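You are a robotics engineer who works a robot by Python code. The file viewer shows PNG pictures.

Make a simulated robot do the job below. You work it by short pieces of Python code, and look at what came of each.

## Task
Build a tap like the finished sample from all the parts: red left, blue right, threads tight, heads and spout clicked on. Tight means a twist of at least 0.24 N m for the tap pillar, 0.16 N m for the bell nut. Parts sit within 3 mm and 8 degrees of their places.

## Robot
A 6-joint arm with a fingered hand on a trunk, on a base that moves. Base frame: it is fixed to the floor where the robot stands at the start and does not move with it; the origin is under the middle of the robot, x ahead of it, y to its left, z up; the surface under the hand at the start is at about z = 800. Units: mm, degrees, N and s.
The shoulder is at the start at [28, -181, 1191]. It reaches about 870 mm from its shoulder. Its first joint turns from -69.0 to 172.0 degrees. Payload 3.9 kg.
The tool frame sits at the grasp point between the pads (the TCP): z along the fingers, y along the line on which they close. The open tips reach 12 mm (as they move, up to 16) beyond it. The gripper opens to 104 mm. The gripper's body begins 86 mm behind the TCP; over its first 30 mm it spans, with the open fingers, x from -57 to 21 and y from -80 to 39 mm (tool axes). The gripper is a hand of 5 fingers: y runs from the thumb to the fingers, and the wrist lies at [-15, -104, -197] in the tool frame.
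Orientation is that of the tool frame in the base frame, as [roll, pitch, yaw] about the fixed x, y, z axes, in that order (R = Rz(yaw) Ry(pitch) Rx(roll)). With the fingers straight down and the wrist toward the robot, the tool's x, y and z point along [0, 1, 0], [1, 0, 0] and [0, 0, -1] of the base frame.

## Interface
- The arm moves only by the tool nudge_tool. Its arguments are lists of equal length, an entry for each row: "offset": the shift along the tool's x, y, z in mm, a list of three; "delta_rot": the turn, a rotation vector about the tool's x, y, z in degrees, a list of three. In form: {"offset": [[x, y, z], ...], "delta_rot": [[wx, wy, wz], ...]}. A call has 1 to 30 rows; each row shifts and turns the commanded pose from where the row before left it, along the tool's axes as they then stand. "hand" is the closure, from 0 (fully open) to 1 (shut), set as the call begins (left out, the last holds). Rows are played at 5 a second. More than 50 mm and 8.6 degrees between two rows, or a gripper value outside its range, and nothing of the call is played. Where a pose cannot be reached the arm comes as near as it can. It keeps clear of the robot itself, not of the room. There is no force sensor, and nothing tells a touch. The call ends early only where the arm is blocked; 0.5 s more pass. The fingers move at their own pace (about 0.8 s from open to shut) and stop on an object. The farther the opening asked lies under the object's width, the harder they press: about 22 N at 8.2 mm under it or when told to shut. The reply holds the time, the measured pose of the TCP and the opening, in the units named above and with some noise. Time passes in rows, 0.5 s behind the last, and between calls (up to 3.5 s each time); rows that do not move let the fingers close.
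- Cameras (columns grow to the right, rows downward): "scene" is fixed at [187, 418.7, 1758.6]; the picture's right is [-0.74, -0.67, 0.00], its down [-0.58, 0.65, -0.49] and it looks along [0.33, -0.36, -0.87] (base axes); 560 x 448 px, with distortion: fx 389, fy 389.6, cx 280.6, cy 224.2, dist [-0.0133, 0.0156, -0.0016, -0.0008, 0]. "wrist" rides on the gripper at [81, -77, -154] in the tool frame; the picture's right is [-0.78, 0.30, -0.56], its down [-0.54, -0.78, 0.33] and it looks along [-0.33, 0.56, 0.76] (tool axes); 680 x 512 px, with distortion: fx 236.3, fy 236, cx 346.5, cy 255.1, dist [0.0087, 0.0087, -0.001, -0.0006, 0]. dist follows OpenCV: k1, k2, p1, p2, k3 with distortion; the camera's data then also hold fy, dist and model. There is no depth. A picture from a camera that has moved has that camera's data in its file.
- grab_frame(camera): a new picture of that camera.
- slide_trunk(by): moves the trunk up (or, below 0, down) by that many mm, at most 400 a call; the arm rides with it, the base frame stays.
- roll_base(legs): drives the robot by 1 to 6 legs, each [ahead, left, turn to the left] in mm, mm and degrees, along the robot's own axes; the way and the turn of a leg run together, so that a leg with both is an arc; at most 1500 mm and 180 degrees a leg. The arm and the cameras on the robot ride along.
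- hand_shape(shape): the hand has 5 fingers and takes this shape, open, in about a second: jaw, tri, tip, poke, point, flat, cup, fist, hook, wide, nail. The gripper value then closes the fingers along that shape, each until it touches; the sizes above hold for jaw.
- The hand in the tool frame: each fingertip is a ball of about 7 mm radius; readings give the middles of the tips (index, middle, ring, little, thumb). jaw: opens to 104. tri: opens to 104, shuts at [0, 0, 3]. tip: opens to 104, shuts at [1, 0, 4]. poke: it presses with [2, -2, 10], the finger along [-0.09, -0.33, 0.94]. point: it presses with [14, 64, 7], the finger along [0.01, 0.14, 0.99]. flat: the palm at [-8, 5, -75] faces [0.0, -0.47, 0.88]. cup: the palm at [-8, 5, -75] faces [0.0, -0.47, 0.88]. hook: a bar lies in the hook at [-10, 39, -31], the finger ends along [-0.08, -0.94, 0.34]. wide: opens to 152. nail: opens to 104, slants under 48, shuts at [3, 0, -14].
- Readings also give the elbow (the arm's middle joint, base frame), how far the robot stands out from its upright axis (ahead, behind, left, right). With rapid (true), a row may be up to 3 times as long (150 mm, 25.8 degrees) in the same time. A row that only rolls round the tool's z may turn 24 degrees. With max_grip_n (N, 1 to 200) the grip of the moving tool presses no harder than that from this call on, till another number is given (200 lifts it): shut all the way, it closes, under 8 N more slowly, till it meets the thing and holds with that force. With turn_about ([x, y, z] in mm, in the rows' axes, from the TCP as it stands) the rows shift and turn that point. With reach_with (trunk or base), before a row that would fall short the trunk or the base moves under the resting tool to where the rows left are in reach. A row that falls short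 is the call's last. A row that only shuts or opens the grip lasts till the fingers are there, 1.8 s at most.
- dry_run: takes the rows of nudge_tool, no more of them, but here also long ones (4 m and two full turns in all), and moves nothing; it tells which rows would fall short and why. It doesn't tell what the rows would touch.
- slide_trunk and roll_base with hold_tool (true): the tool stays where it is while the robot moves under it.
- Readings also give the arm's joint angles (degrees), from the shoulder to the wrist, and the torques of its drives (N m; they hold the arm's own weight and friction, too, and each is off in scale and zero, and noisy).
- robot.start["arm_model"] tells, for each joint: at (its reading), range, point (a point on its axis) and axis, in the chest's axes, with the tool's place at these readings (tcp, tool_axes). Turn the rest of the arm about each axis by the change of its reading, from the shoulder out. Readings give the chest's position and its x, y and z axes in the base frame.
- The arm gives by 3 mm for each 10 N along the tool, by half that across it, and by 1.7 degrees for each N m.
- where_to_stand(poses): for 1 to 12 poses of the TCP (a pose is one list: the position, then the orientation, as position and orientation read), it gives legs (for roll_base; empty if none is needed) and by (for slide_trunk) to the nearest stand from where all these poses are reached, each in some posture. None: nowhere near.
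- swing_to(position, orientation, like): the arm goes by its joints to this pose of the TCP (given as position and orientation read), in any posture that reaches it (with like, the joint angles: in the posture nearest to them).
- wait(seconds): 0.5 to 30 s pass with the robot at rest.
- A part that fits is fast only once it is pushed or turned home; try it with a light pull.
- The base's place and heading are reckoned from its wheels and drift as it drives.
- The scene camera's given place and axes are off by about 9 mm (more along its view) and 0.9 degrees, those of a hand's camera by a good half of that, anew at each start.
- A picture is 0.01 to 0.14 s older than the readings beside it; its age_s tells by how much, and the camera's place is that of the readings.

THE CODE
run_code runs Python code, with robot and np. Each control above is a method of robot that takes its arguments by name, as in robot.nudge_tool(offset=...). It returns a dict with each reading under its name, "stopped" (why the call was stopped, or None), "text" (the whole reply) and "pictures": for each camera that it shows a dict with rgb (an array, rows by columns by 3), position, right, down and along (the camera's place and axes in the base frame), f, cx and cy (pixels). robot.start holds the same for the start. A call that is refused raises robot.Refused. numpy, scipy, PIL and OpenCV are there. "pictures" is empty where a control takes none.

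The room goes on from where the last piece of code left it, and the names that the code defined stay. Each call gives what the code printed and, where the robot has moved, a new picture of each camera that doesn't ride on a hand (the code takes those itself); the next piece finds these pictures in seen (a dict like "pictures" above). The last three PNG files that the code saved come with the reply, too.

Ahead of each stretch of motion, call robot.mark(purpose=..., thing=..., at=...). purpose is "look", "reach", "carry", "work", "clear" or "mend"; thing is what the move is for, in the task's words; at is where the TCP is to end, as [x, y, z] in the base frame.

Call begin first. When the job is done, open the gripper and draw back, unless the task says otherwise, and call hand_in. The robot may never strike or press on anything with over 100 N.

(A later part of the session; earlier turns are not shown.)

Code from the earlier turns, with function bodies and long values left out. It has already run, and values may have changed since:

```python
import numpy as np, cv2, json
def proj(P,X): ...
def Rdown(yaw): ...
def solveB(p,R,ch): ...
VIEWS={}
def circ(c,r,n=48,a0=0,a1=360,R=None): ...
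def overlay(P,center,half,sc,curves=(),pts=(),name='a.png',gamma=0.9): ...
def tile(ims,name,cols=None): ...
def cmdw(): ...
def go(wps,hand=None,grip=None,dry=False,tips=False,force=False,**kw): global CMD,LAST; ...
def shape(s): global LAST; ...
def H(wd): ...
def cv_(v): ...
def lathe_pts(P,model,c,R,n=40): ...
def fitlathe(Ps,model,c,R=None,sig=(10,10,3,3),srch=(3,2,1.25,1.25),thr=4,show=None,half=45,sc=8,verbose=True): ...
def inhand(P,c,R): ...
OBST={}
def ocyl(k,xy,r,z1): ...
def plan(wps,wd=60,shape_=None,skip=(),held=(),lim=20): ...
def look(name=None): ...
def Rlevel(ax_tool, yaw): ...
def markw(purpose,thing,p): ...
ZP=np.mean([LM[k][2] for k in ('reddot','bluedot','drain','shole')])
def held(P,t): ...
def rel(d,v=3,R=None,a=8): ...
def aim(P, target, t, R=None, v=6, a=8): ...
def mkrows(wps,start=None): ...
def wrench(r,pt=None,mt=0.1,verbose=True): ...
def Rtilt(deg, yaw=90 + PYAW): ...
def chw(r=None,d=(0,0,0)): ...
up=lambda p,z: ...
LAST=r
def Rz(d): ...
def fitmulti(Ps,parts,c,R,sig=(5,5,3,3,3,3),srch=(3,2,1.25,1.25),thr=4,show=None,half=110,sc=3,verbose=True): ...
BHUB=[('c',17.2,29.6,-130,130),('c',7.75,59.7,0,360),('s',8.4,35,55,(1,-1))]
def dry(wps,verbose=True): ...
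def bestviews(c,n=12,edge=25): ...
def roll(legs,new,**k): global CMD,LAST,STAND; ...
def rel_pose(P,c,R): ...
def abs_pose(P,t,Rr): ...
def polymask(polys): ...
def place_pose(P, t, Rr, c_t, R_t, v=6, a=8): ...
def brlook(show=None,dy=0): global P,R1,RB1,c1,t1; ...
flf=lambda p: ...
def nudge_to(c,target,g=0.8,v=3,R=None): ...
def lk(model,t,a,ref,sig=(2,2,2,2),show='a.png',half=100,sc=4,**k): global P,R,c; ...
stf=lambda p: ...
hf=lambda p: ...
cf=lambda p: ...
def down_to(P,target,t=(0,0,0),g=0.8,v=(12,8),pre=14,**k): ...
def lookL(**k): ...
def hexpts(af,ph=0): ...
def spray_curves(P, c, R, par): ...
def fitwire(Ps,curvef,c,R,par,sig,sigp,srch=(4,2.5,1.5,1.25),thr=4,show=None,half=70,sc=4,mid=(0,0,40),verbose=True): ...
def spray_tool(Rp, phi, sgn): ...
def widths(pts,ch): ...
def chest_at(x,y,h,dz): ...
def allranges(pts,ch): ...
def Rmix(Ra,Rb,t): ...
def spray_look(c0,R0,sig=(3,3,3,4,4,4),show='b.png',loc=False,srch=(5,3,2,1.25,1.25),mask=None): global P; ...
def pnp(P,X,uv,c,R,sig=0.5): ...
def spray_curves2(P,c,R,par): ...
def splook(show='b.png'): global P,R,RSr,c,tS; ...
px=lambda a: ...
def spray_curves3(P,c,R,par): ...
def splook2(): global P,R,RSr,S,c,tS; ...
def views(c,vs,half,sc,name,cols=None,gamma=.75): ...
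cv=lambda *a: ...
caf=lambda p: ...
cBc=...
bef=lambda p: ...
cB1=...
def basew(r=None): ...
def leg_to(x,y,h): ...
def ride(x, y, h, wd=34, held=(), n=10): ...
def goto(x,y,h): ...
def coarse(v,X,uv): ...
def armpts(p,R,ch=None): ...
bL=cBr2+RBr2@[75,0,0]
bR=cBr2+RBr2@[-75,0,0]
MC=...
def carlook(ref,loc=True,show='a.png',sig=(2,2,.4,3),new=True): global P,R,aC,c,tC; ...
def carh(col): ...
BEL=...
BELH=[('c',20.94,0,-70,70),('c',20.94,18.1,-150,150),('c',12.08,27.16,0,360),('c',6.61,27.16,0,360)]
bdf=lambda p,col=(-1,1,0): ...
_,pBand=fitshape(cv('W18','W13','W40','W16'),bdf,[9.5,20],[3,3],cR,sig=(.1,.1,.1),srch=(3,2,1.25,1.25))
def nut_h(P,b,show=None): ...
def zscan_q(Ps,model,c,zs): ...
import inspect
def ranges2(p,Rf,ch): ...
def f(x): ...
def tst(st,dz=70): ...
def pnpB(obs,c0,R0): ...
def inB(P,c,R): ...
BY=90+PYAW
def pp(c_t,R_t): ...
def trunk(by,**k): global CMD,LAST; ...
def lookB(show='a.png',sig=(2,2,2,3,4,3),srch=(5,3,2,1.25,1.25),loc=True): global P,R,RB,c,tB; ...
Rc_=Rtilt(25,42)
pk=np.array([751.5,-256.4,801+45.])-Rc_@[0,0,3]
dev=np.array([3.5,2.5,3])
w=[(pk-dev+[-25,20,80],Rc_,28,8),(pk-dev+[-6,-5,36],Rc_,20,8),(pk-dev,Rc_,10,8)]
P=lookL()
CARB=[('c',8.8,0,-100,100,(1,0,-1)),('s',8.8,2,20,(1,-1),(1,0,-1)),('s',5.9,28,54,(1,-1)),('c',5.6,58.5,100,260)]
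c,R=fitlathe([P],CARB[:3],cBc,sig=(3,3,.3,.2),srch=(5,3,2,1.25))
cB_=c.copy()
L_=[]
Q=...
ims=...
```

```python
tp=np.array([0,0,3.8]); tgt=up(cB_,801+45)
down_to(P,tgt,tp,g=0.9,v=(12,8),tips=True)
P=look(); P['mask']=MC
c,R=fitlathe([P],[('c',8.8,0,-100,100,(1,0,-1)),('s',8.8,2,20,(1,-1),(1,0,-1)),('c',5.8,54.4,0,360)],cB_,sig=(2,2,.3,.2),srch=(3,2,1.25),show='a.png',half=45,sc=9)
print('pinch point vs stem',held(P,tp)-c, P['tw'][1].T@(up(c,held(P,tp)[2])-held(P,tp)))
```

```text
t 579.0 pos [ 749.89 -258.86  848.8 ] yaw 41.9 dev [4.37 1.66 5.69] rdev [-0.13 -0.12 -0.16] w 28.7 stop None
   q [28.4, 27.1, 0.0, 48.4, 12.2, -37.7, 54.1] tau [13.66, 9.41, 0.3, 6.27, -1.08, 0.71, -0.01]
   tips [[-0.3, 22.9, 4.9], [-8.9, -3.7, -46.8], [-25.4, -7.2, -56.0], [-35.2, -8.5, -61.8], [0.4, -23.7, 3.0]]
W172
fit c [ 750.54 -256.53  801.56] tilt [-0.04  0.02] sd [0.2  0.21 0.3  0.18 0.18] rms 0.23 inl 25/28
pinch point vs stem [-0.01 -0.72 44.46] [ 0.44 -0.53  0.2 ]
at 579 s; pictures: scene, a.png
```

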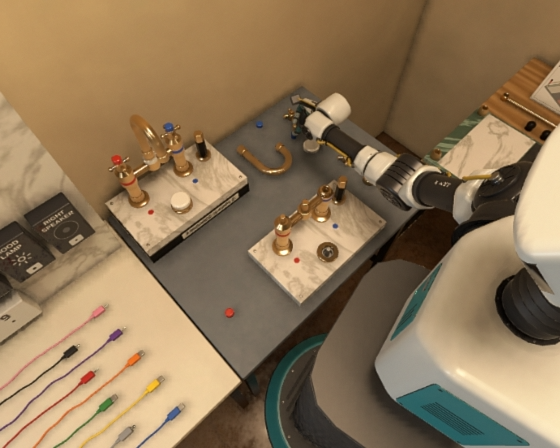

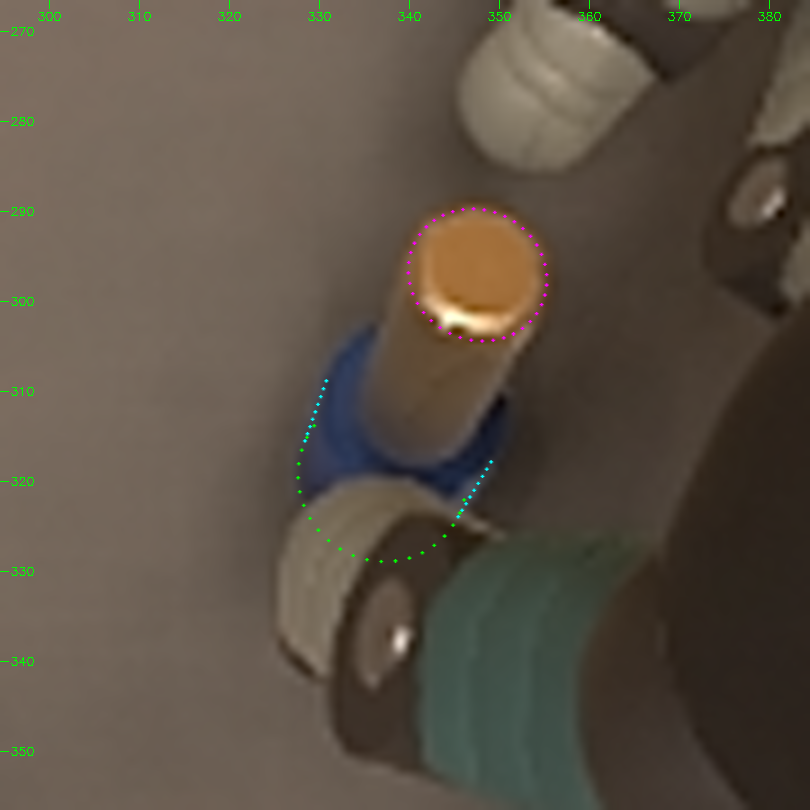

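```python
go([rel([0.2,0.5,0]),(None,3)],hand=1,grip=12,tips=True)
OBST.pop('bluestem')
markw('carry','blue cartridge',up(bR,977))
go([rel([0,0,12],6),rel([-10,3,50],14)],tips=True)
CARH=carh((1,0,-1)); tC=np.array([-17.3,-0.2,42]); aC=np.array([.42,0,-.906])
carlook(cB_,loc=False)
```

```text
t 580.9 pos [ 749.89 -258.96  848.5 ] yaw 41.9 dev [4.17 1.06 5.39] rdev [-0.2  -0.05 -0.16] w 4.8 stop None
   q [28.4, 27.0, 0.0, 48.3, 12.1, -37.6, 54.2] tau [14.54, 9.99, 0.3, 6.13, -1.0, 0.86, -0.06]
   tips [[1.4, 8.7, 3.8], [-8.3, -2.9, -53.5], [-24.0, -8.2, -62.4], [-35.4, -8.5, -68.2], [-0.5, -10.6, 3.3]]
t 582.3 pos [ 737.43 -254.92  898.  ] yaw 41.8 dev [1.72 2.11 4.89] rdev [-0.34 -0.03 -0.3 ] w 5.1 stop None
   q [22.1, 30.6, 0.0, 65.2, 13.4, -48.5, 58.8] tau [13.53, 10.63, 0.35, 6.1, -0.99, 0.75, -0.1]
   tips [[1.4, 9.4, 4.3], [-8.1, -1.7, -58.4], [-25.3, -4.8, -65.2], [-36.7, -5.9, -70.5], [-0.5, -10.6, 3.3]]
W173
fit c [ 738.88 -254.41  851.8 ] tilt [-0.24  0.74] sd [0.22 0.18 0.4  0.28 0.32] rms 0.15 inl 31/32
in hand [-17.6   -1.    41.87] axis [ 0.43  0.01 -0.9 ] tilt 25.6
off [-12.08   3.32  50.19] axis [0.01 0.01 1.  ]
at 582 s; pictures: scene, a.png
```

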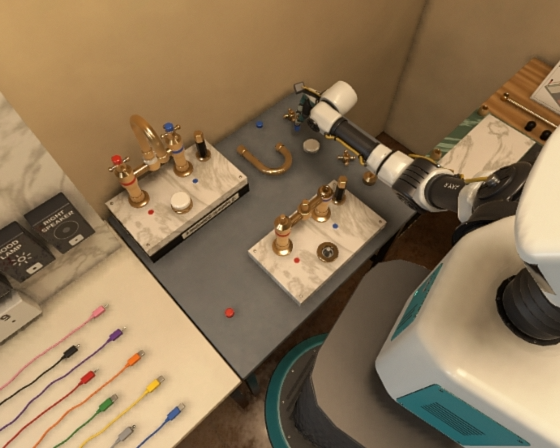

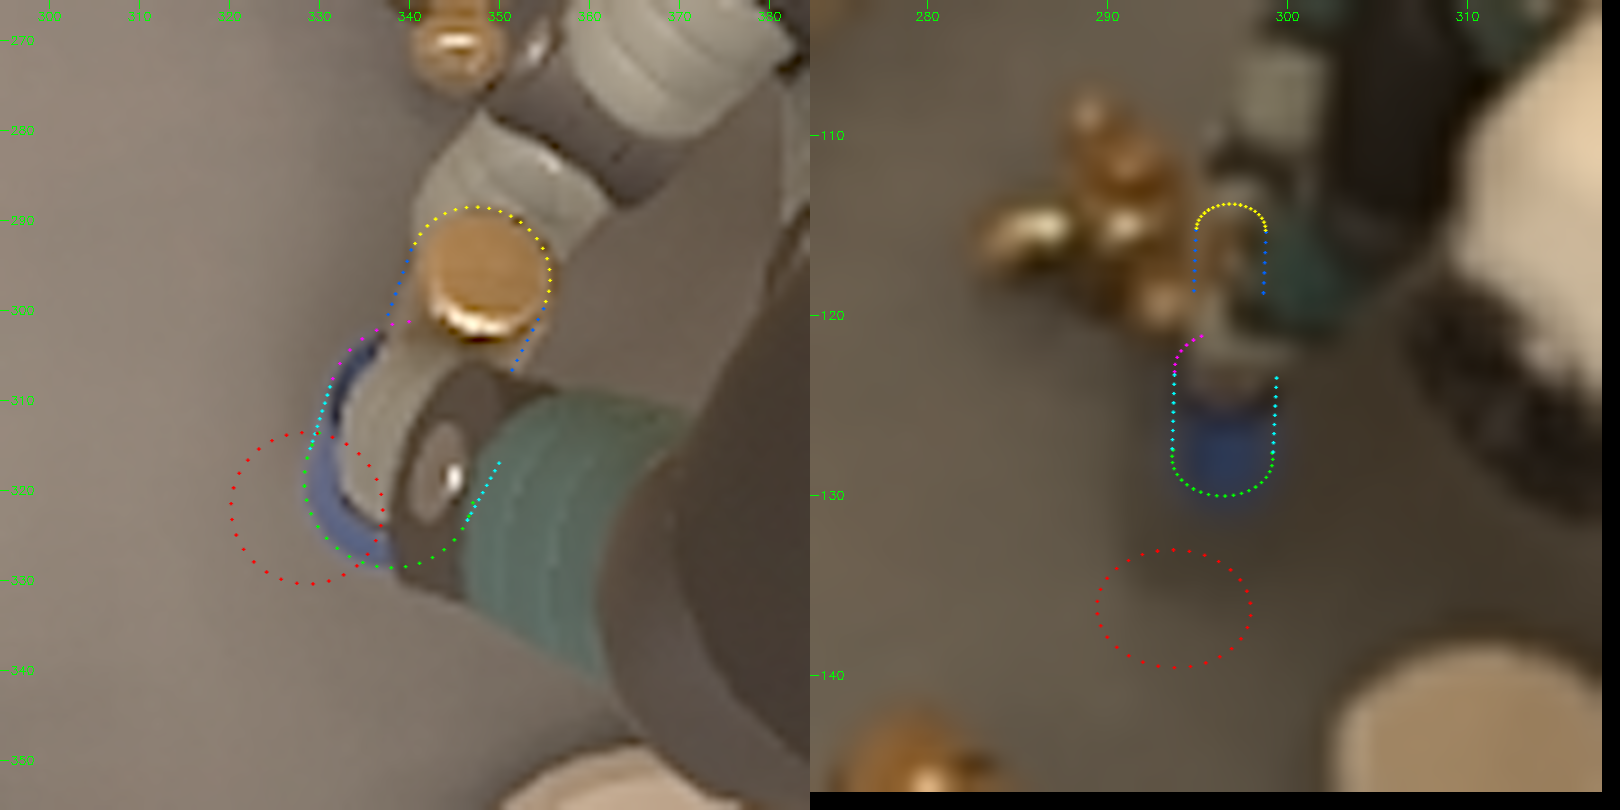

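```python
bR=np.array([490.4,-76.8,912.6]); bL=np.array([500.7,72.8,912.6]); bC=(bL+bR)/2
Rn_=Rlevel(aC,42)
a1=aim(P,up(bR,962),tC,Rn_,10); p1=a1[0]+[0,1,2]
w=[(p1+[130,-80,-15],Rn_,28,8),(p1+[25,-12,10],Rn_,24,8),(p1,Rn_,10,8)]
Q=plan(w,wd=10,shape_='tip',held=[(*tC,9,'cart')],lim=25); dry(w); print(Q[::2].round())
```

```text
model q min [-21.  21.  73.  -8. -85.  62.] max [ 17.  38. 141.  14. -51.  86.] bad []
clear brB/cart -2@15, brT/cart 12@15, pilR/cart 22@15
16 rows
16 every row is in reach
[[ 17.  32.  73.  14. -51.  62.]
 [  9.  34.  89.  12. -59.  70.]
 [  2.  36. 103.  11. -66.  76.]
 [ -4.  38. 115.  10. -73.  82.]
 [-10.  38. 123.   7. -76.  85.]
 [-14.  35. 131.   3. -80.  86.]
 [-17.  28. 138.  -3. -85.  82.]
 [-19.  23. 140.  -6. -84.  79.]]
at 582 s; pictures: scene
```

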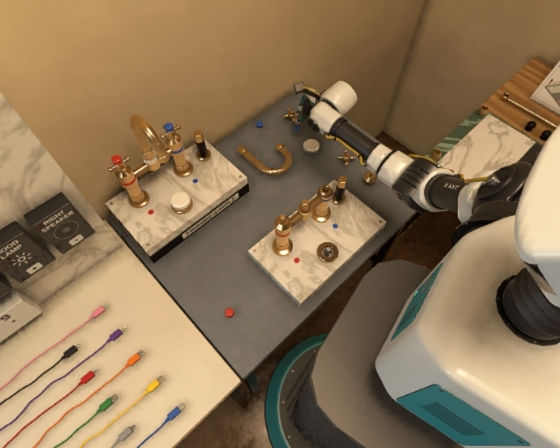

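```python
go(w,tips=True); carlook(up(bR,952.1))
```

```text
t 586.6 pos [ 488.65  -73.58 1007.5 ] yaw 42.0 dev [1.92 4.96 2.2 ] rdev [-0.29 -0.28 -0.25] w 5.1 stop None
   q [-18.3, 16.0, 0.0, 141.0, -10.6, -85.2, 73.3] tau [3.54, 4.08, 0.31, 5.83, -1.19, 0.66, -0.06]
   tips [[1.4, 9.4, 4.3], [-8.1, -1.7, -58.4], [-24.9, -3.5, -66.3], [-37.2, -5.1, -69.7], [1.2, -11.5, 2.7]]
W174
loc W174 [-0.04  0.76 -0.66 -0.06 -0.11 -0.05]  rms 0.15 inl 238/243 ['reddot', 'bluedot', 'smp_blue', 'eF', 'eR', 'eN', 'eL', 'sFR', 'sNR', 'smp_sNR', 'smp_sFR', 'esN', 'esR']
fit c [491.96 -70.08 962.02] tilt [ 1.1  -0.68] sd [0.42 0.48 0.4  0.55 0.49] rms 0.10 inl 32/34
in hand [-16.58  -1.03  42.35] axis [ 0.41  0.01 -0.91] tilt 24.4
off [1.56 6.72 9.92] axis [-0.02 -0.01  1.  ]
at 587 s; pictures: scene, a.png
```

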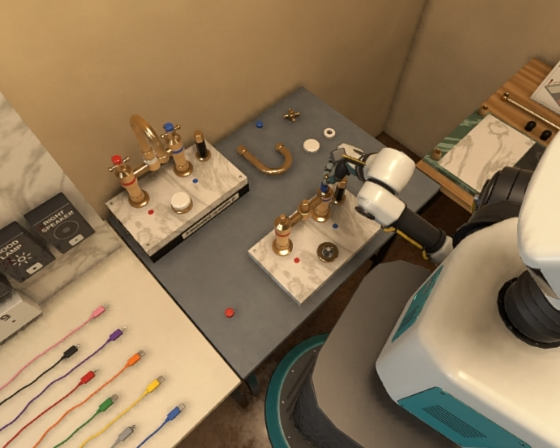

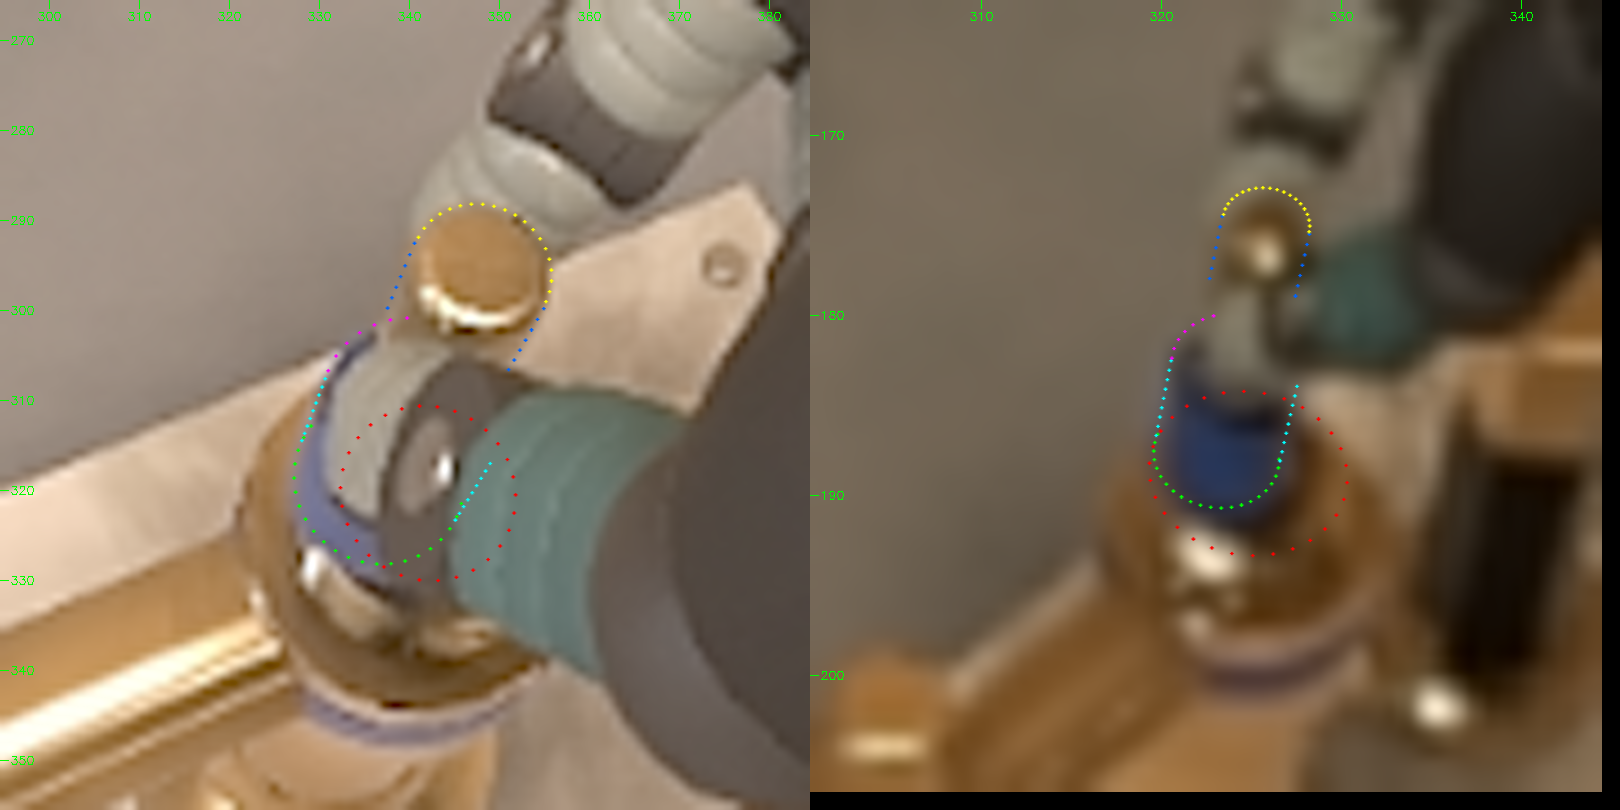

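```python
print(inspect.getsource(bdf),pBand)
Pm=dict(P); Pm['mask']=MC
cc,RR=fitmulti([Pm],[((0,0,0),BHUB),((-75,0,0),[('c',19.9,27.8,-130,40)])],bC,Rz(BY),sig=(2,2,.3,.2,.2,.5),show='b.png',half=110,sc=4); print(cc+RR@[-75,0,0])
go([nudge_to(c,up(bR,956),g=0.85,v=4)]); carlook(up(bR,952.1))
```

```text
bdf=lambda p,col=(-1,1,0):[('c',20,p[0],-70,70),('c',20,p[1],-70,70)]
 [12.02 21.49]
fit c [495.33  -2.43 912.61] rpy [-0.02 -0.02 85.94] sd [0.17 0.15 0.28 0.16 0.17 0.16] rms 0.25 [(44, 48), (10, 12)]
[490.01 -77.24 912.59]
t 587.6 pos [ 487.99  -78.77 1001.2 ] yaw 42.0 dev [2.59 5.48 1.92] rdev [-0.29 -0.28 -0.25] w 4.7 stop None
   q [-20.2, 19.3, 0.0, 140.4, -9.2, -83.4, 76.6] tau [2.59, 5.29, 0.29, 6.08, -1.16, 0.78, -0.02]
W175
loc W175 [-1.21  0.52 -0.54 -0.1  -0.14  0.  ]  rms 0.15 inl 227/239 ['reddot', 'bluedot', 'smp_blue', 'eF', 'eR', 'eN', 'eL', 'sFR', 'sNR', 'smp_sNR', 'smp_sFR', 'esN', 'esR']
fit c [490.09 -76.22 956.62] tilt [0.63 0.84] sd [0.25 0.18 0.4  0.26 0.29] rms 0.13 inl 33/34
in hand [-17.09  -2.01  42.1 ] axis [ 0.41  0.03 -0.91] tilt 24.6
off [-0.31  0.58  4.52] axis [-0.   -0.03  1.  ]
at 588 s; pictures: scene, b.png, a.png
```

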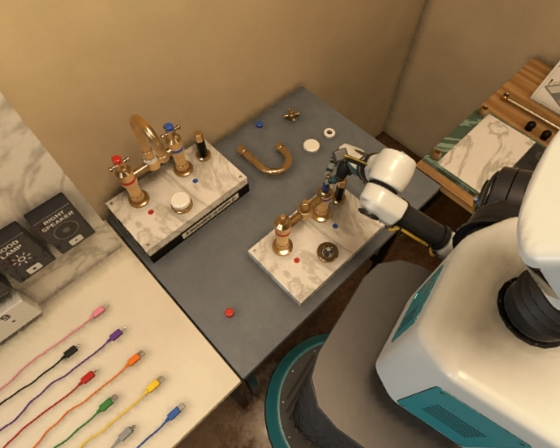

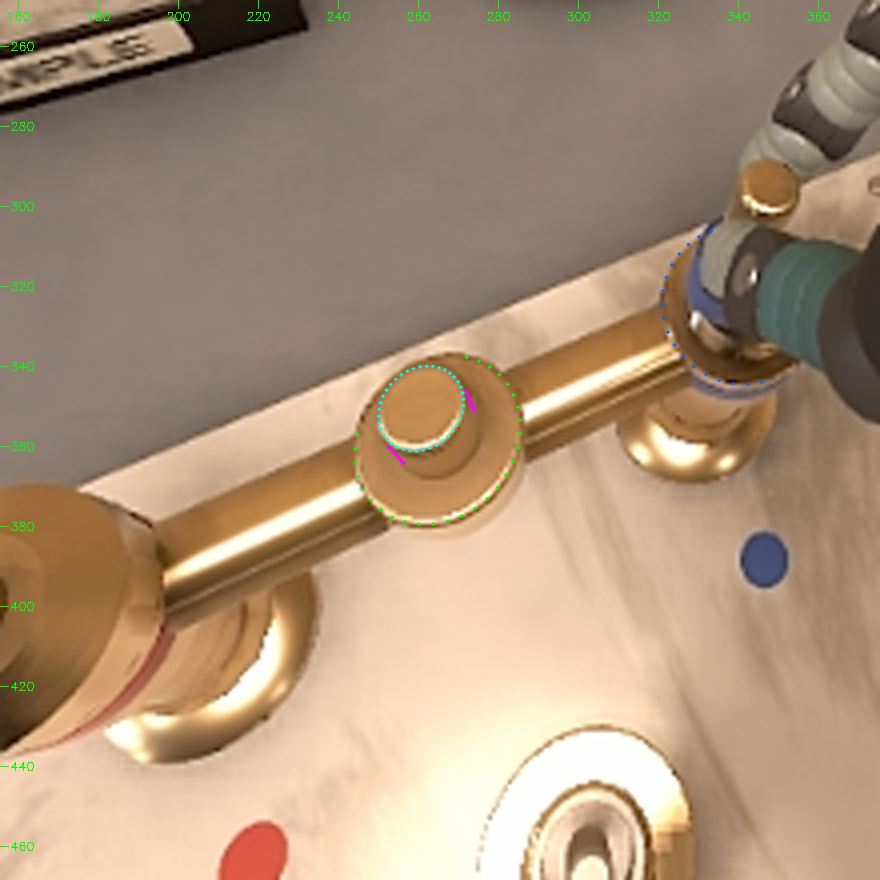

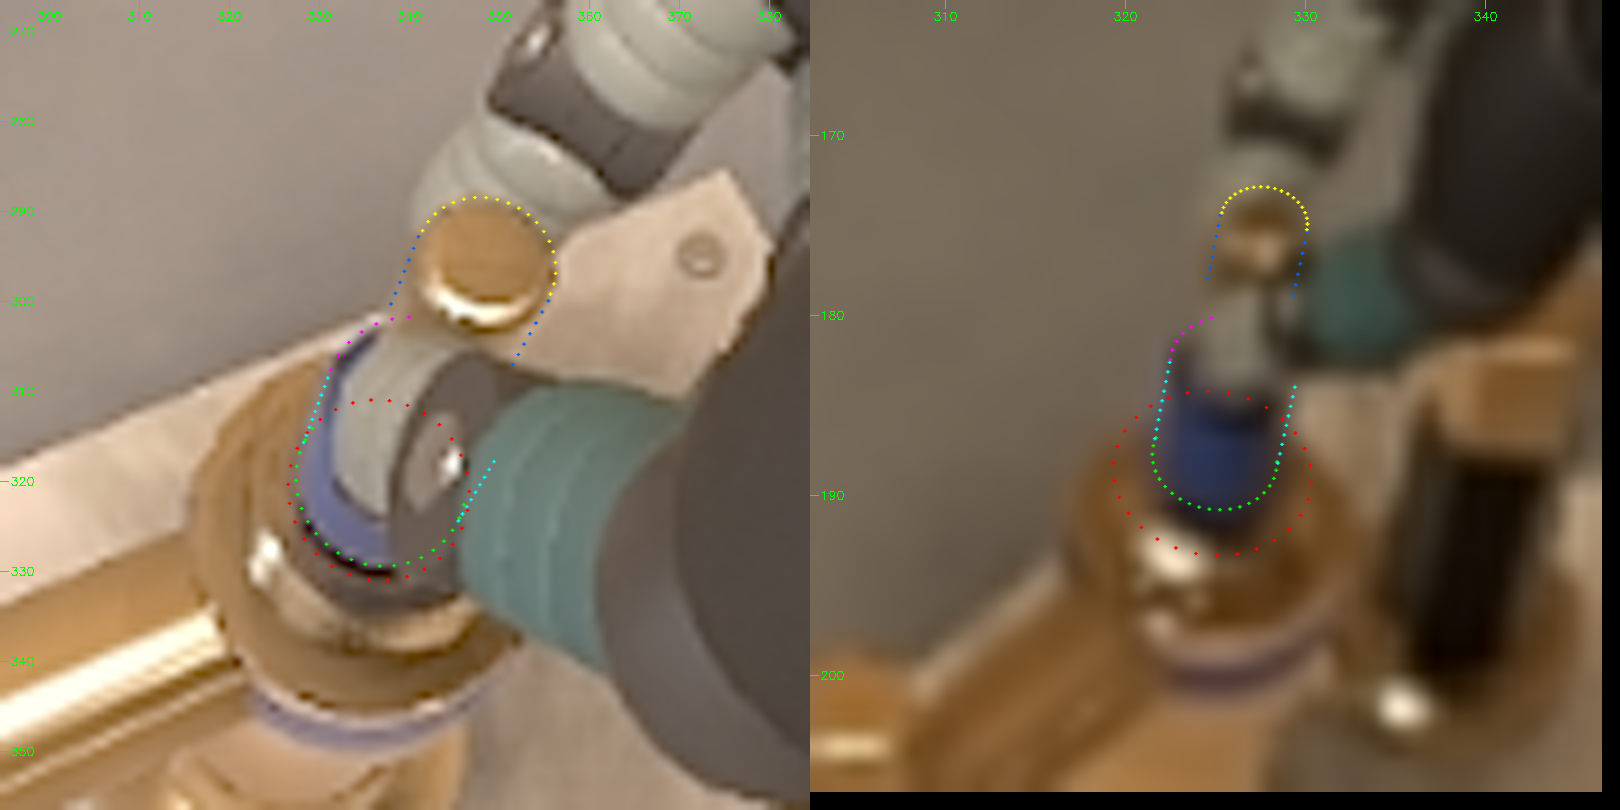

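```python
bR=np.array([490.2,-77.0,912.6]); bC=(bL+bR)/2
go([rel([0,-0.6,-3],3),rel([0,-0.6,-16],3.3)],tips=True); x=wrench(LAST); carlook(up(bR,952.1))
```

```text
t 589.0 pos [488.46 -81.38 986.  ] yaw 42.0 dev [3.06 3.47 2.72] rdev [-0.29 -0.28 -0.25] w 4.7 stop None
   q [-21.9, 18.6, 0.0, 138.3, -10.1, -79.7, 77.1] tau [2.33, 4.4, 0.31, 6.13, -1.35, 0.79, -0.1]
   tips [[1.4, 9.4, 4.3], [-8.1, -1.7, -58.4], [-24.9, -3.5, -66.3], [-37.2, -5.1, -69.7], [0.0, -11.0, 3.1]]
   F [ 0.1 -0.8  0.1] M [-0.   -0.06  0.11] sd Mz 0.09 dtau [-0.93 -0.1  -0.01 -0.16  0.1  -0.07]
W176
loc W176 [-0.45  0.59 -0.28 -0.04 -0.06 -0.03]  rms 0.15 inl 226/233 ['reddot', 'bluedot', 'smp_blue', 'eF', 'eR', 'eN', 'sFR', 'sNR', 'smp_sNR', 'esN', 'esR']
fit c [489.47 -76.84 940.98] tilt [ 0.61 -0.27] sd [0.4  0.64 0.4  0.74 0.47] rms 0.15 inl 27/28
in hand [-16.72  -2.18  42.3 ] axis [ 0.41  0.04 -0.91] tilt 24.0
off [ -0.73   0.16 -11.12] axis [-0.01 -0.04  1.  ]
at 589 s; pictures: scene, a.png
```

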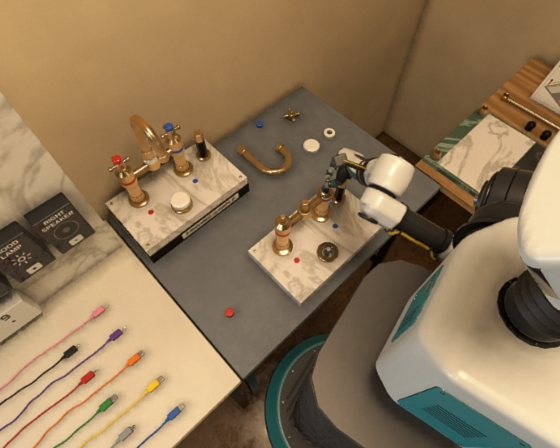

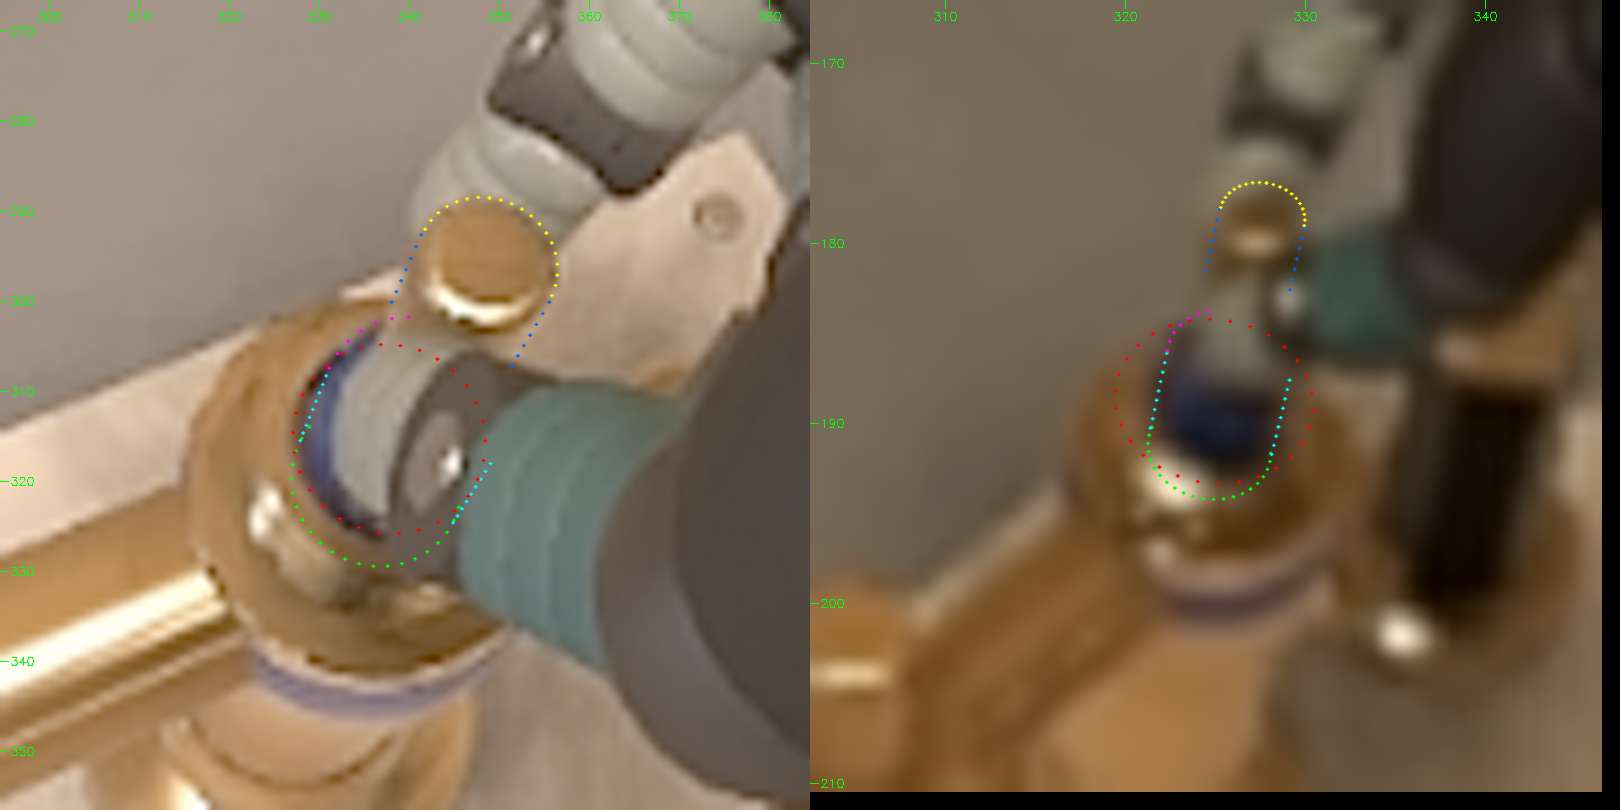

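```python
go([rel([0.3,0.3,-17],3)],hand=1,grip=18,tips=True); x=wrench(LAST); carlook(up(bR,952.1),sig=(2,2,3,3))
cs,_=fitlathe([P],[('c',5.6,0,60,300)],up(bR,ZP+158),sig=(.3,.3,4,.1),srch=(4,3,2,1.25)); print('stem top',cs[2]-ZP, P['tw'][0])
```

```text
t 590.7 pos [488.37 -80.58 979.6 ] yaw 42.4 dev [ 2.67  3.97 13.32] rdev [-0.29 -1.22 -0.16] w 4.6 stop None
   q [-22.6, 18.3, 0.0, 136.6, -10.8, -76.6, 77.6] tau [-2.72, 3.49, 0.28, -0.79, 0.67, -1.06, -0.35]
   tips [[0.7, 9.1, 3.9], [-8.1, -1.7, -58.4], [-24.9, -3.5, -66.3], [-37.2, -5.1, -69.7], [1.1, -12.1, 3.1]]
   F [  2.8  -0.5 -17.6] M [ 0.03 -0.04  0.01] sd Mz 0.09 dtau [-5.93 -1.   -7.03  1.87 -1.75 -0.32]
W177
loc W177 [-1.01  0.49 -0.    0.02 -0.13  0.02]  rms 0.18 inl 233/242 ['reddot', 'bluedot', 'smp_blue', 'eF', 'eR', 'eN', 'sFR', 'sNR', 'smp_sNR', 'smp_sFR', 'esN', 'esR']
fit c [491.32 -75.96 933.75] tilt [0.75 1.47] sd [0.59 0.56 2.07 0.82 0.42] rms 0.17 inl 27/29
in hand [-16.68  -2.8   42.38] axis [ 0.41  0.06 -0.91] tilt 24.8
off [  1.12   1.04 -18.35] axis [ 0.   -0.05  1.  ]
fit c [490.17 -77.07 992.47] tilt [0. 0.] sd [0.21 0.24 0.63 0.1  0.1 ] rms 0.25 inl 12/16
stem top 161.68319529032635 [489.64 -79.91 979.17]
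at 591 s; pictures: scene, a.png
```

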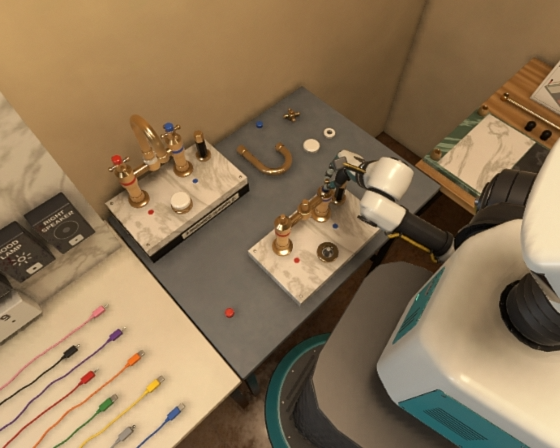

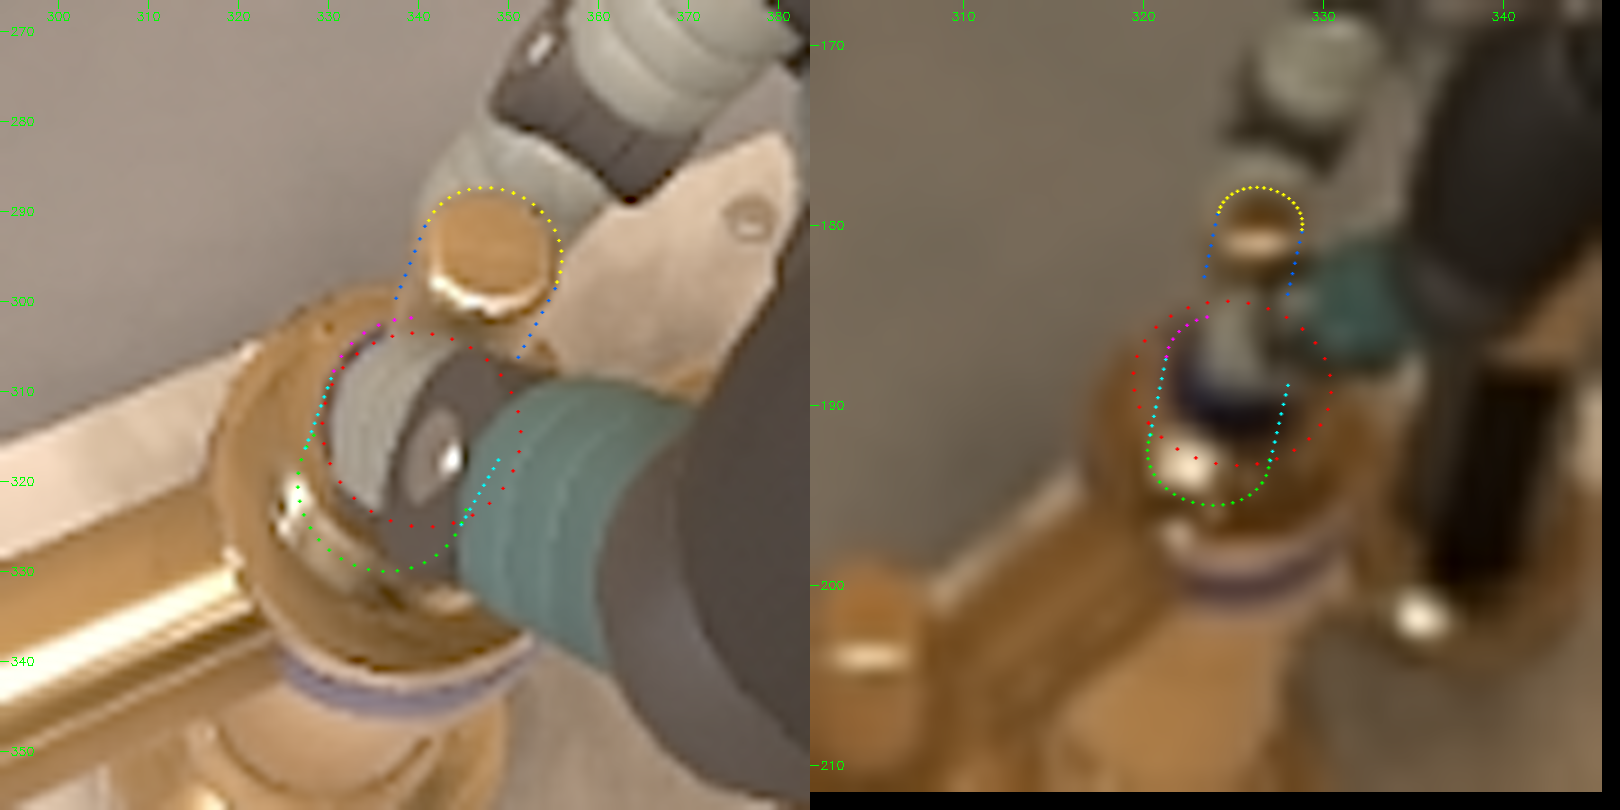

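```python
ocyl('stemR',bR,6,ZP+160); ocyl('cartR',bR,9,ZP+126)
markw('clear','blue cartridge',up(bR,1020))
go([rel([0,0,10],5)]); shape('tri')
pc,Rc=cmdw(); pb=np.array(cB1[:2])-[2,3]
w=[(pc+[-4,-6,38],Rmix(Rc,Rdown(45),.3),14,8),((500,-190,990),80,28,8.5),((475,-275,900),135,28,8.5),((*pb,850),160,18,8.5)]
Q=plan(w,wd=58,shape_='tri',lim=25); dry(w); print(Q[::2].round())
```

```text
t 591.6 pos [489.06 -80.69 980.  ] yaw 42.0 dev [3.37 3.87 3.72] rdev [-0.16 -0.43 -0.25] w 4.2 stop None
   q [-21.9, 17.7, 0.0, 137.2, -10.8, -78.3, 76.6] tau [2.47, 3.84, 0.28, 5.04, -0.92, 0.35, -0.13]
tri 94.4 [[7.7, 51.9, 5.7], [-11.2, 53.1, 3.9], [-24.9, -6.5, -56.8], [-35.9, -7.0, -65.4], [-0.8, -54.2, 2.9]] None
model q min [ -66.   21.   59.   -8.  -94. -134.] max [-15. 123. 141. 164. -14. 109.] bad [(4, np.float64(14.0)), (5, np.float64(59.3)), (6, np.float64(73.1)), (7, np.float64(98.1)), (8, np.float64(219.9)), (9, np.float64(150.3)), (10, np.float64(155.1)), (11, np.float64(114.8)), (12, np.float64(64.9)), (13, np.float64(70.7)), (14, np.float64(11.9)), (15, np.float64(176.2)), (16, np.float64(205.5)), (17, np.float64(230.6))]
clear bell1/tip 15@17, stemR/tip 20@0
18 rows
18 would fall short: row 5, 6, 7, 8, 9, 10, 11, 12, 13, 14, 15, 16 (row 5: the arm can't take that pose from this posture; short by 5.0 mm and 2.0 degrees; another posture of the arm reaches the last pose; with reach_with the robot l
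[[ -21.   21.  138.   -8.  -83.   77.]
 [ -15.   21.  141.   -8.  -94.   71.]
 [ -41.   78.  139.   10.  -68.  109.]
 [ -44.   87.  134.   18.  -52.   95.]
 [ -24.   66.  136.   64.  -55.   25.]
 [ -25.   69.  122.   72.  -44.    5.]
 [ -52.  108.   87.  164.  -19.  -97.]
 [ -52.  104.   85.  164.  -27. -103.]
 [ -66.  121.   63.  164.  -49. -129.]]
at 593 s; pictures: scene
```

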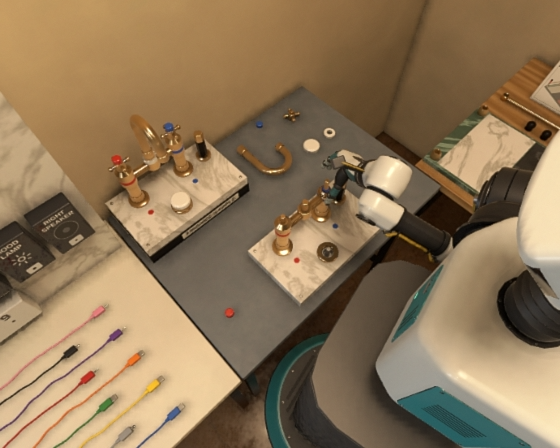

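```python
w=[(pc+[0,-6,36],Rmix(Rc,Rdown(42),.2),14,8),((515,-190,985),Rtilt(10,42),28,8.5),((478,-272,895),45,28,8.5),((*pb,850),45,18,8.5)]
Q=plan(w,wd=58,shape_='tri',lim=25); dry(w); print(Q[::2].round())
for y in (0,30,60,90,120,150,180): print(y,solveB((*pb,815),Rdown(y),chw()).round())
w2=w+[((*pb,812),45,12,8),((*pb,840),45,12,8),((560,-240,915),95,25,8.5),((575,-150,1000),150,25,8.5),((520,-85,1012),185,20,8.5),(up(bR,1003),192,12,8)]
Q=plan(w2,wd=40,shape_='tri',lim=25,skip=('bell1',)); print(Q[16::2].round()); off,rot,poses=mkrows(w2); print(robot.dry_run(offset=off[:30],delta_rot=rot[:30])['text'][:200])
```

```text
model q min [-39.  22. 106.  -8. -91.  75.] max [-17.  73. 141.  15. -59. 109.] bad []
clear stemR/tip 12@3, bell1/tip 15@14
15 rows
15 every row is in reach
[[-22.  22. 138.  -8. -82.  78.]
 [-17.  23. 141.  -6. -91.  75.]
 [-22.  46. 136.   6. -86.  91.]
 [-29.  65. 129.  15. -77. 103.]
 [-39.  73. 124.  14. -68. 109.]
 [-37.  65. 117.  11. -66.  98.]
 [-35.  57. 111.   8. -63.  90.]
 [-33.  51. 106.   5. -59.  86.]]
0 [ -9.  30.  91.  -6. -89. 103.]
30 [-22.  37.  98.  -3. -68.  87.]
60 [-32.  48.  98.   5. -43.  70.]
90 [-38.  58.  96.  29. -21.  35.]
120 [-32.  67.  90.  97. -26. -45.]
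150 [-13.  60.  75. 104. -59. -83.]
180 [   6.   51.   60.   88.  -88. -109.]
model q min [-39.  22.  98.  -8. -96. -64.] max [ 11.  73. 141.  94. -39. 109.] bad []
clear table/tip 1@18, stemR/tip 10@0, spray/cam 15@18, stemR/thumb 18@0, table/fing 19@18, table/thumb 19@18, brB/tip 24@0, stemR/fing 24@0, cartR/tip 24@0, head1/tip 24@22
43 rows
[[-30.  46. 102.   2. -57.  82.]
 [-27.  42.  98.   0. -55.  79.]
 [-29.  46. 102.   2. -57.  82.]
 [-31.  52. 105.   7. -54.  78.]
 [-31.  58. 106.  16. -46.  63.]
 [-26.  63. 106.  32. -40.  42.]
 [-22.  67. 106.  51. -39.  18.]
 [-18.  71. 107.  70. -41.  -4.]
 [ -8.  68. 106.  82. -54. -25.]
 [  5.  61. 104.  86. -72. -40.]
 [  7.  59. 106.  90. -80. -50.]
 [  9.  55. 109.  91. -90. -57.]
 [  9.  53. 111.  93. -96. -62.]
 [  6.  54. 114.  94. -95. -64.]]
every row is in reach
fingertips at the last pose, as now bent (base frame): [[629.0, -170.0, 940.0], [633.0, -188.0, 939.0], [581.0, -224.0, 1000.0], [584.0, -234.0, 1008.0], [525.0, -219.0, 941.0]]
at 593 s; pictures: scene
```

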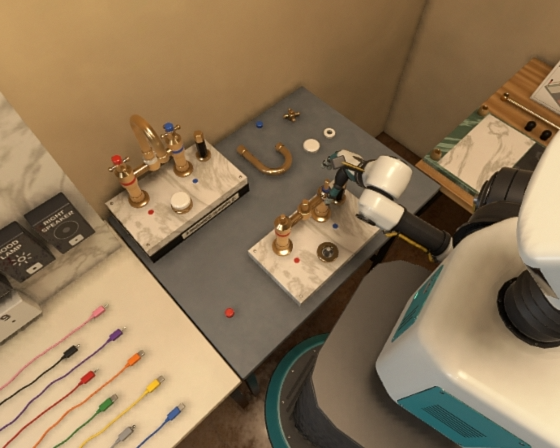

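```python
markw('reach','bell nut',(*cB1[:2],813))
w=[(pc+[0,-6,38],Rmix(Rc,Rdown(42),.2),14,8),((508,-135,1010),Rtilt(15,42),28,8.5),((515,-205,975),Rtilt(8,46),28,8.5),((478,-272,895),56,28,8.5),((*pb,848),60,18,8.5)]
Q=plan(w,wd=58,shape_='tri',lim=25)
go(w,hand=H(58),grip=200,tips=True)
P=lookL(); c,R=fitlathe([P],BEL,cB1,sig=(3,3,.5,.2),srch=(5,3,2,1.25),show='a.png',half=60,sc=7); print(cB1,P['tw'][0])
```

```text
model q min [-66.  22. 100. -16. -92.  75.] max [-17.  97. 141.  17. -35. 148.] bad [(7, np.float64(12.7)), (8, np.float64(20.6)), (9, np.float64(28.7)), (10, np.float64(21.9)), (11, np.float64(8.5)), (13, np.float64(15.7)), (14, np.float64(68.6))]
clear stemR/tip 13@3, bell1/tip 14@14
15 rows
Traceback (most recent call last):
  File "code272", line 4, in <module>
    go(w,hand=H(58),grip=200,tips=True)
    ~~^^^^^^^^^^^^^^^^^^^^^^^^^^^^^^^^^
  File "code20", line 49, in go
    if 'would fall short' in t: raise RuntimeError(t)
                                ^^^^^^^^^^^^^^^^^^^^^
RuntimeError: would fall short: row 8, 9, 10, 11 (row 8: the arm can't take that pose from this posture; short by 9.0 mm and 1.0 degrees; another posture of the arm reaches the last pose; with reach_with the robot looks for a place from which the rows are in reach)
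fingertips at the last pose, as now bent (base frame): [[535.0, -294.0, 849.0], [523.0, -308.0, 848.0], [462.0, -291.0, 909.0], [456.0, -300.0, 917.0], [431.0, -244.0, 850.0]]
at 593 s; pictures: scene
```

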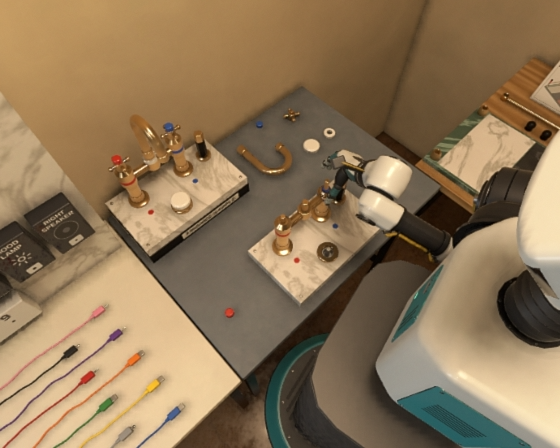

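```python
w=[(pc+[0,-6,38],Rmix(Rc,Rdown(42),.2),14,8),((520,-130,1008),Rtilt(14,40),28,8.5),((530,-210,960),Rtilt(6,38),28,8.5),((482,-272,888),42,28,8.5),((*pb,848),54,18,8.5)]
Q=plan(w,wd=58,shape_='tri',lim=25); print(Q[::2].round())
go(w,hand=H(58),grip=200,tips=True)
P=lookL(); c,R=fitlathe([P],BEL,cB1,sig=(3,3,.5,.2),srch=(5,3,2,1.25),show='a.png',half=60,sc=7); print(cB1,P['tw'][0])
```

```text
model q min [-37.  22. 105.  -8. -96.  75.] max [-10.  55. 141.   9. -50.  88.] bad []
clear stemR/tip 9@3, bell1/tip 14@15
16 rows
[[-22.  22. 138.  -8. -82.  78.]
 [-17.  23. 141.  -6. -92.  75.]
 [-10.  31. 133.  -0. -96.  77.]
 [-13.  40. 127.   5. -91.  82.]
 [-14.  45. 120.   8. -86.  82.]
 [-23.  51. 117.   9. -77.  87.]
 [-30.  54. 112.   8. -68.  88.]
 [-35.  55. 107.   6. -56.  85.]]
t 597.1 pos [ 468.43 -287.66  852.9 ] yaw 53.6 dev [2.77 0.3  4.9 ] rdev [-0.07 -0.44 -0.37] w 56.7 stop None
   q [-37.6, 56.4, 0.0, 106.5, 5.0, -50.9, 85.2] tau [1.62, 11.39, 0.27, 3.36, -1.02, 0.2, 0.01]
   tips [[8.1, 35.0, 4.4], [-9.6, 35.9, 3.4], [-25.3, -7.5, -54.2], [-36.0, -8.3, -62.5], [-0.5, -36.5, 2.6]]
W178
loc W178 [-0.88  0.29 -0.69 -0.02 -0.1  -0.01]  rms 0.19 inl 34/38 ['eF', 'eR', 'sFR']
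fit c [ 468.38 -284.44  800.8 ] tilt [0.02 0.01] sd [0.1  0.23 0.38 0.18 0.19] rms 0.14 inl 81/85
[ 467.67 -284.96  801.21] [ 469.02 -285.73  850.8 ]
at 597 s; pictures: scene, a.png
```

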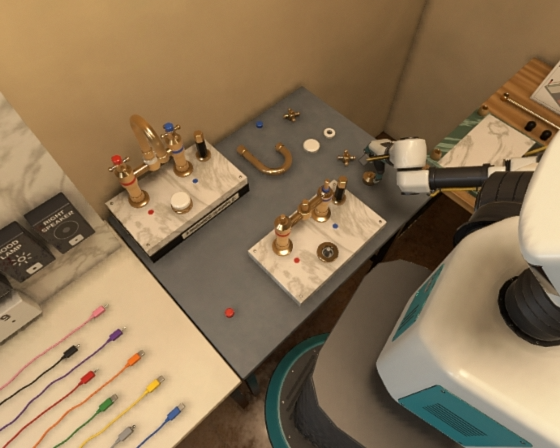

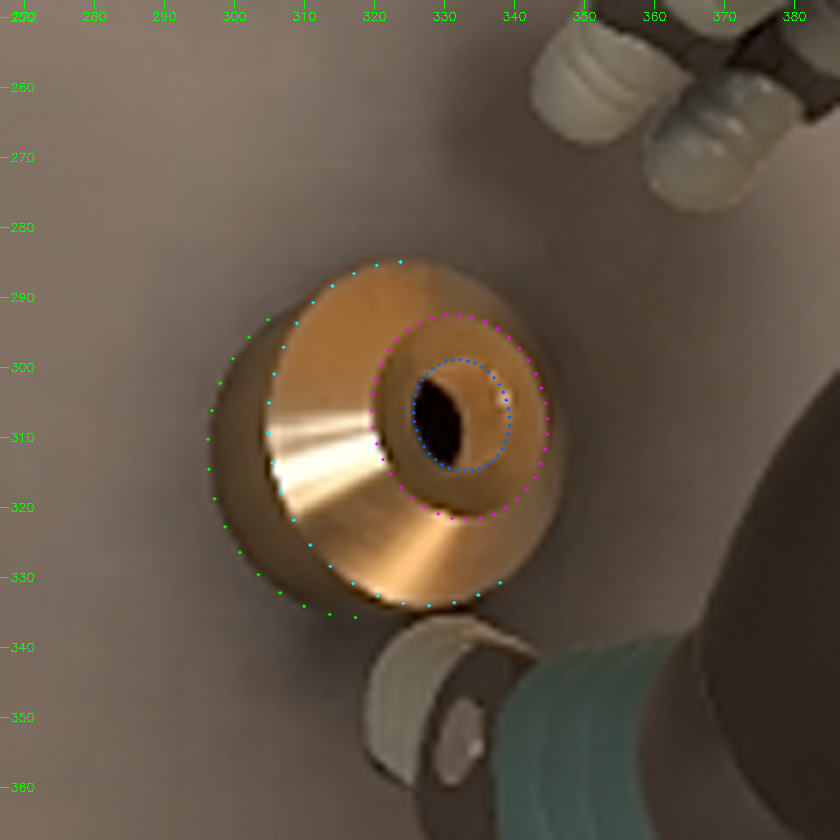

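```python
cB1=c.copy()
down_to(P,up(cB1,cB1[2]+13.3),(0,0,0),g=0.9,v=(12,8),tips=True); x=wrench(LAST)
P=lookL(); c,R=fitlathe([P],BELH,cB1,sig=(3,3,1,.2),srch=(3,2,1.25),show='a.png',half=60,sc=7); tN,aN=inhand(P,c,R)
```

```text
t 598.3 pos [ 467.59 -282.55  815.3 ] yaw 53.7 dev [2.51 4.25 3.99] rdev [-0.02 -0.36 -0.27] w 56.7 stop None
   q [-30.8, 45.4, 0.0, 100.3, 1.9, -49.5, 75.0] tau [2.21, 10.59, 0.27, 3.82, -1.22, 0.28, 0.0]
   tips [[8.1, 35.0, 4.4], [-9.6, 35.9, 3.4], [-25.3, -7.5, -54.2], [-36.0, -8.3, -62.5], [-0.5, -36.5, 2.6]]
   F [ 0.3 -0.6 -0.4] M [ 0.   -0.05  0.02] sd Mz 0.06 dtau [-0.61  0.13 -0.21 -0.1   0.04  0.  ]
W179
loc W179 [-0.7  -0.13 -0.51  0.03 -0.08 -0.03]  rms 0.20 inl 25/28 ['eF', 'eR']
fit c [ 468.72 -285.03  799.93] tilt [0.02 0.01] sd [0.1  0.28 0.37 0.18 0.18] rms 0.30 inl 85/94
in hand [-2.09  2.27 14.82] axis [ 0.    0.01 -1.  ] tilt 0.4
at 598 s; pictures: scene, a.png
```

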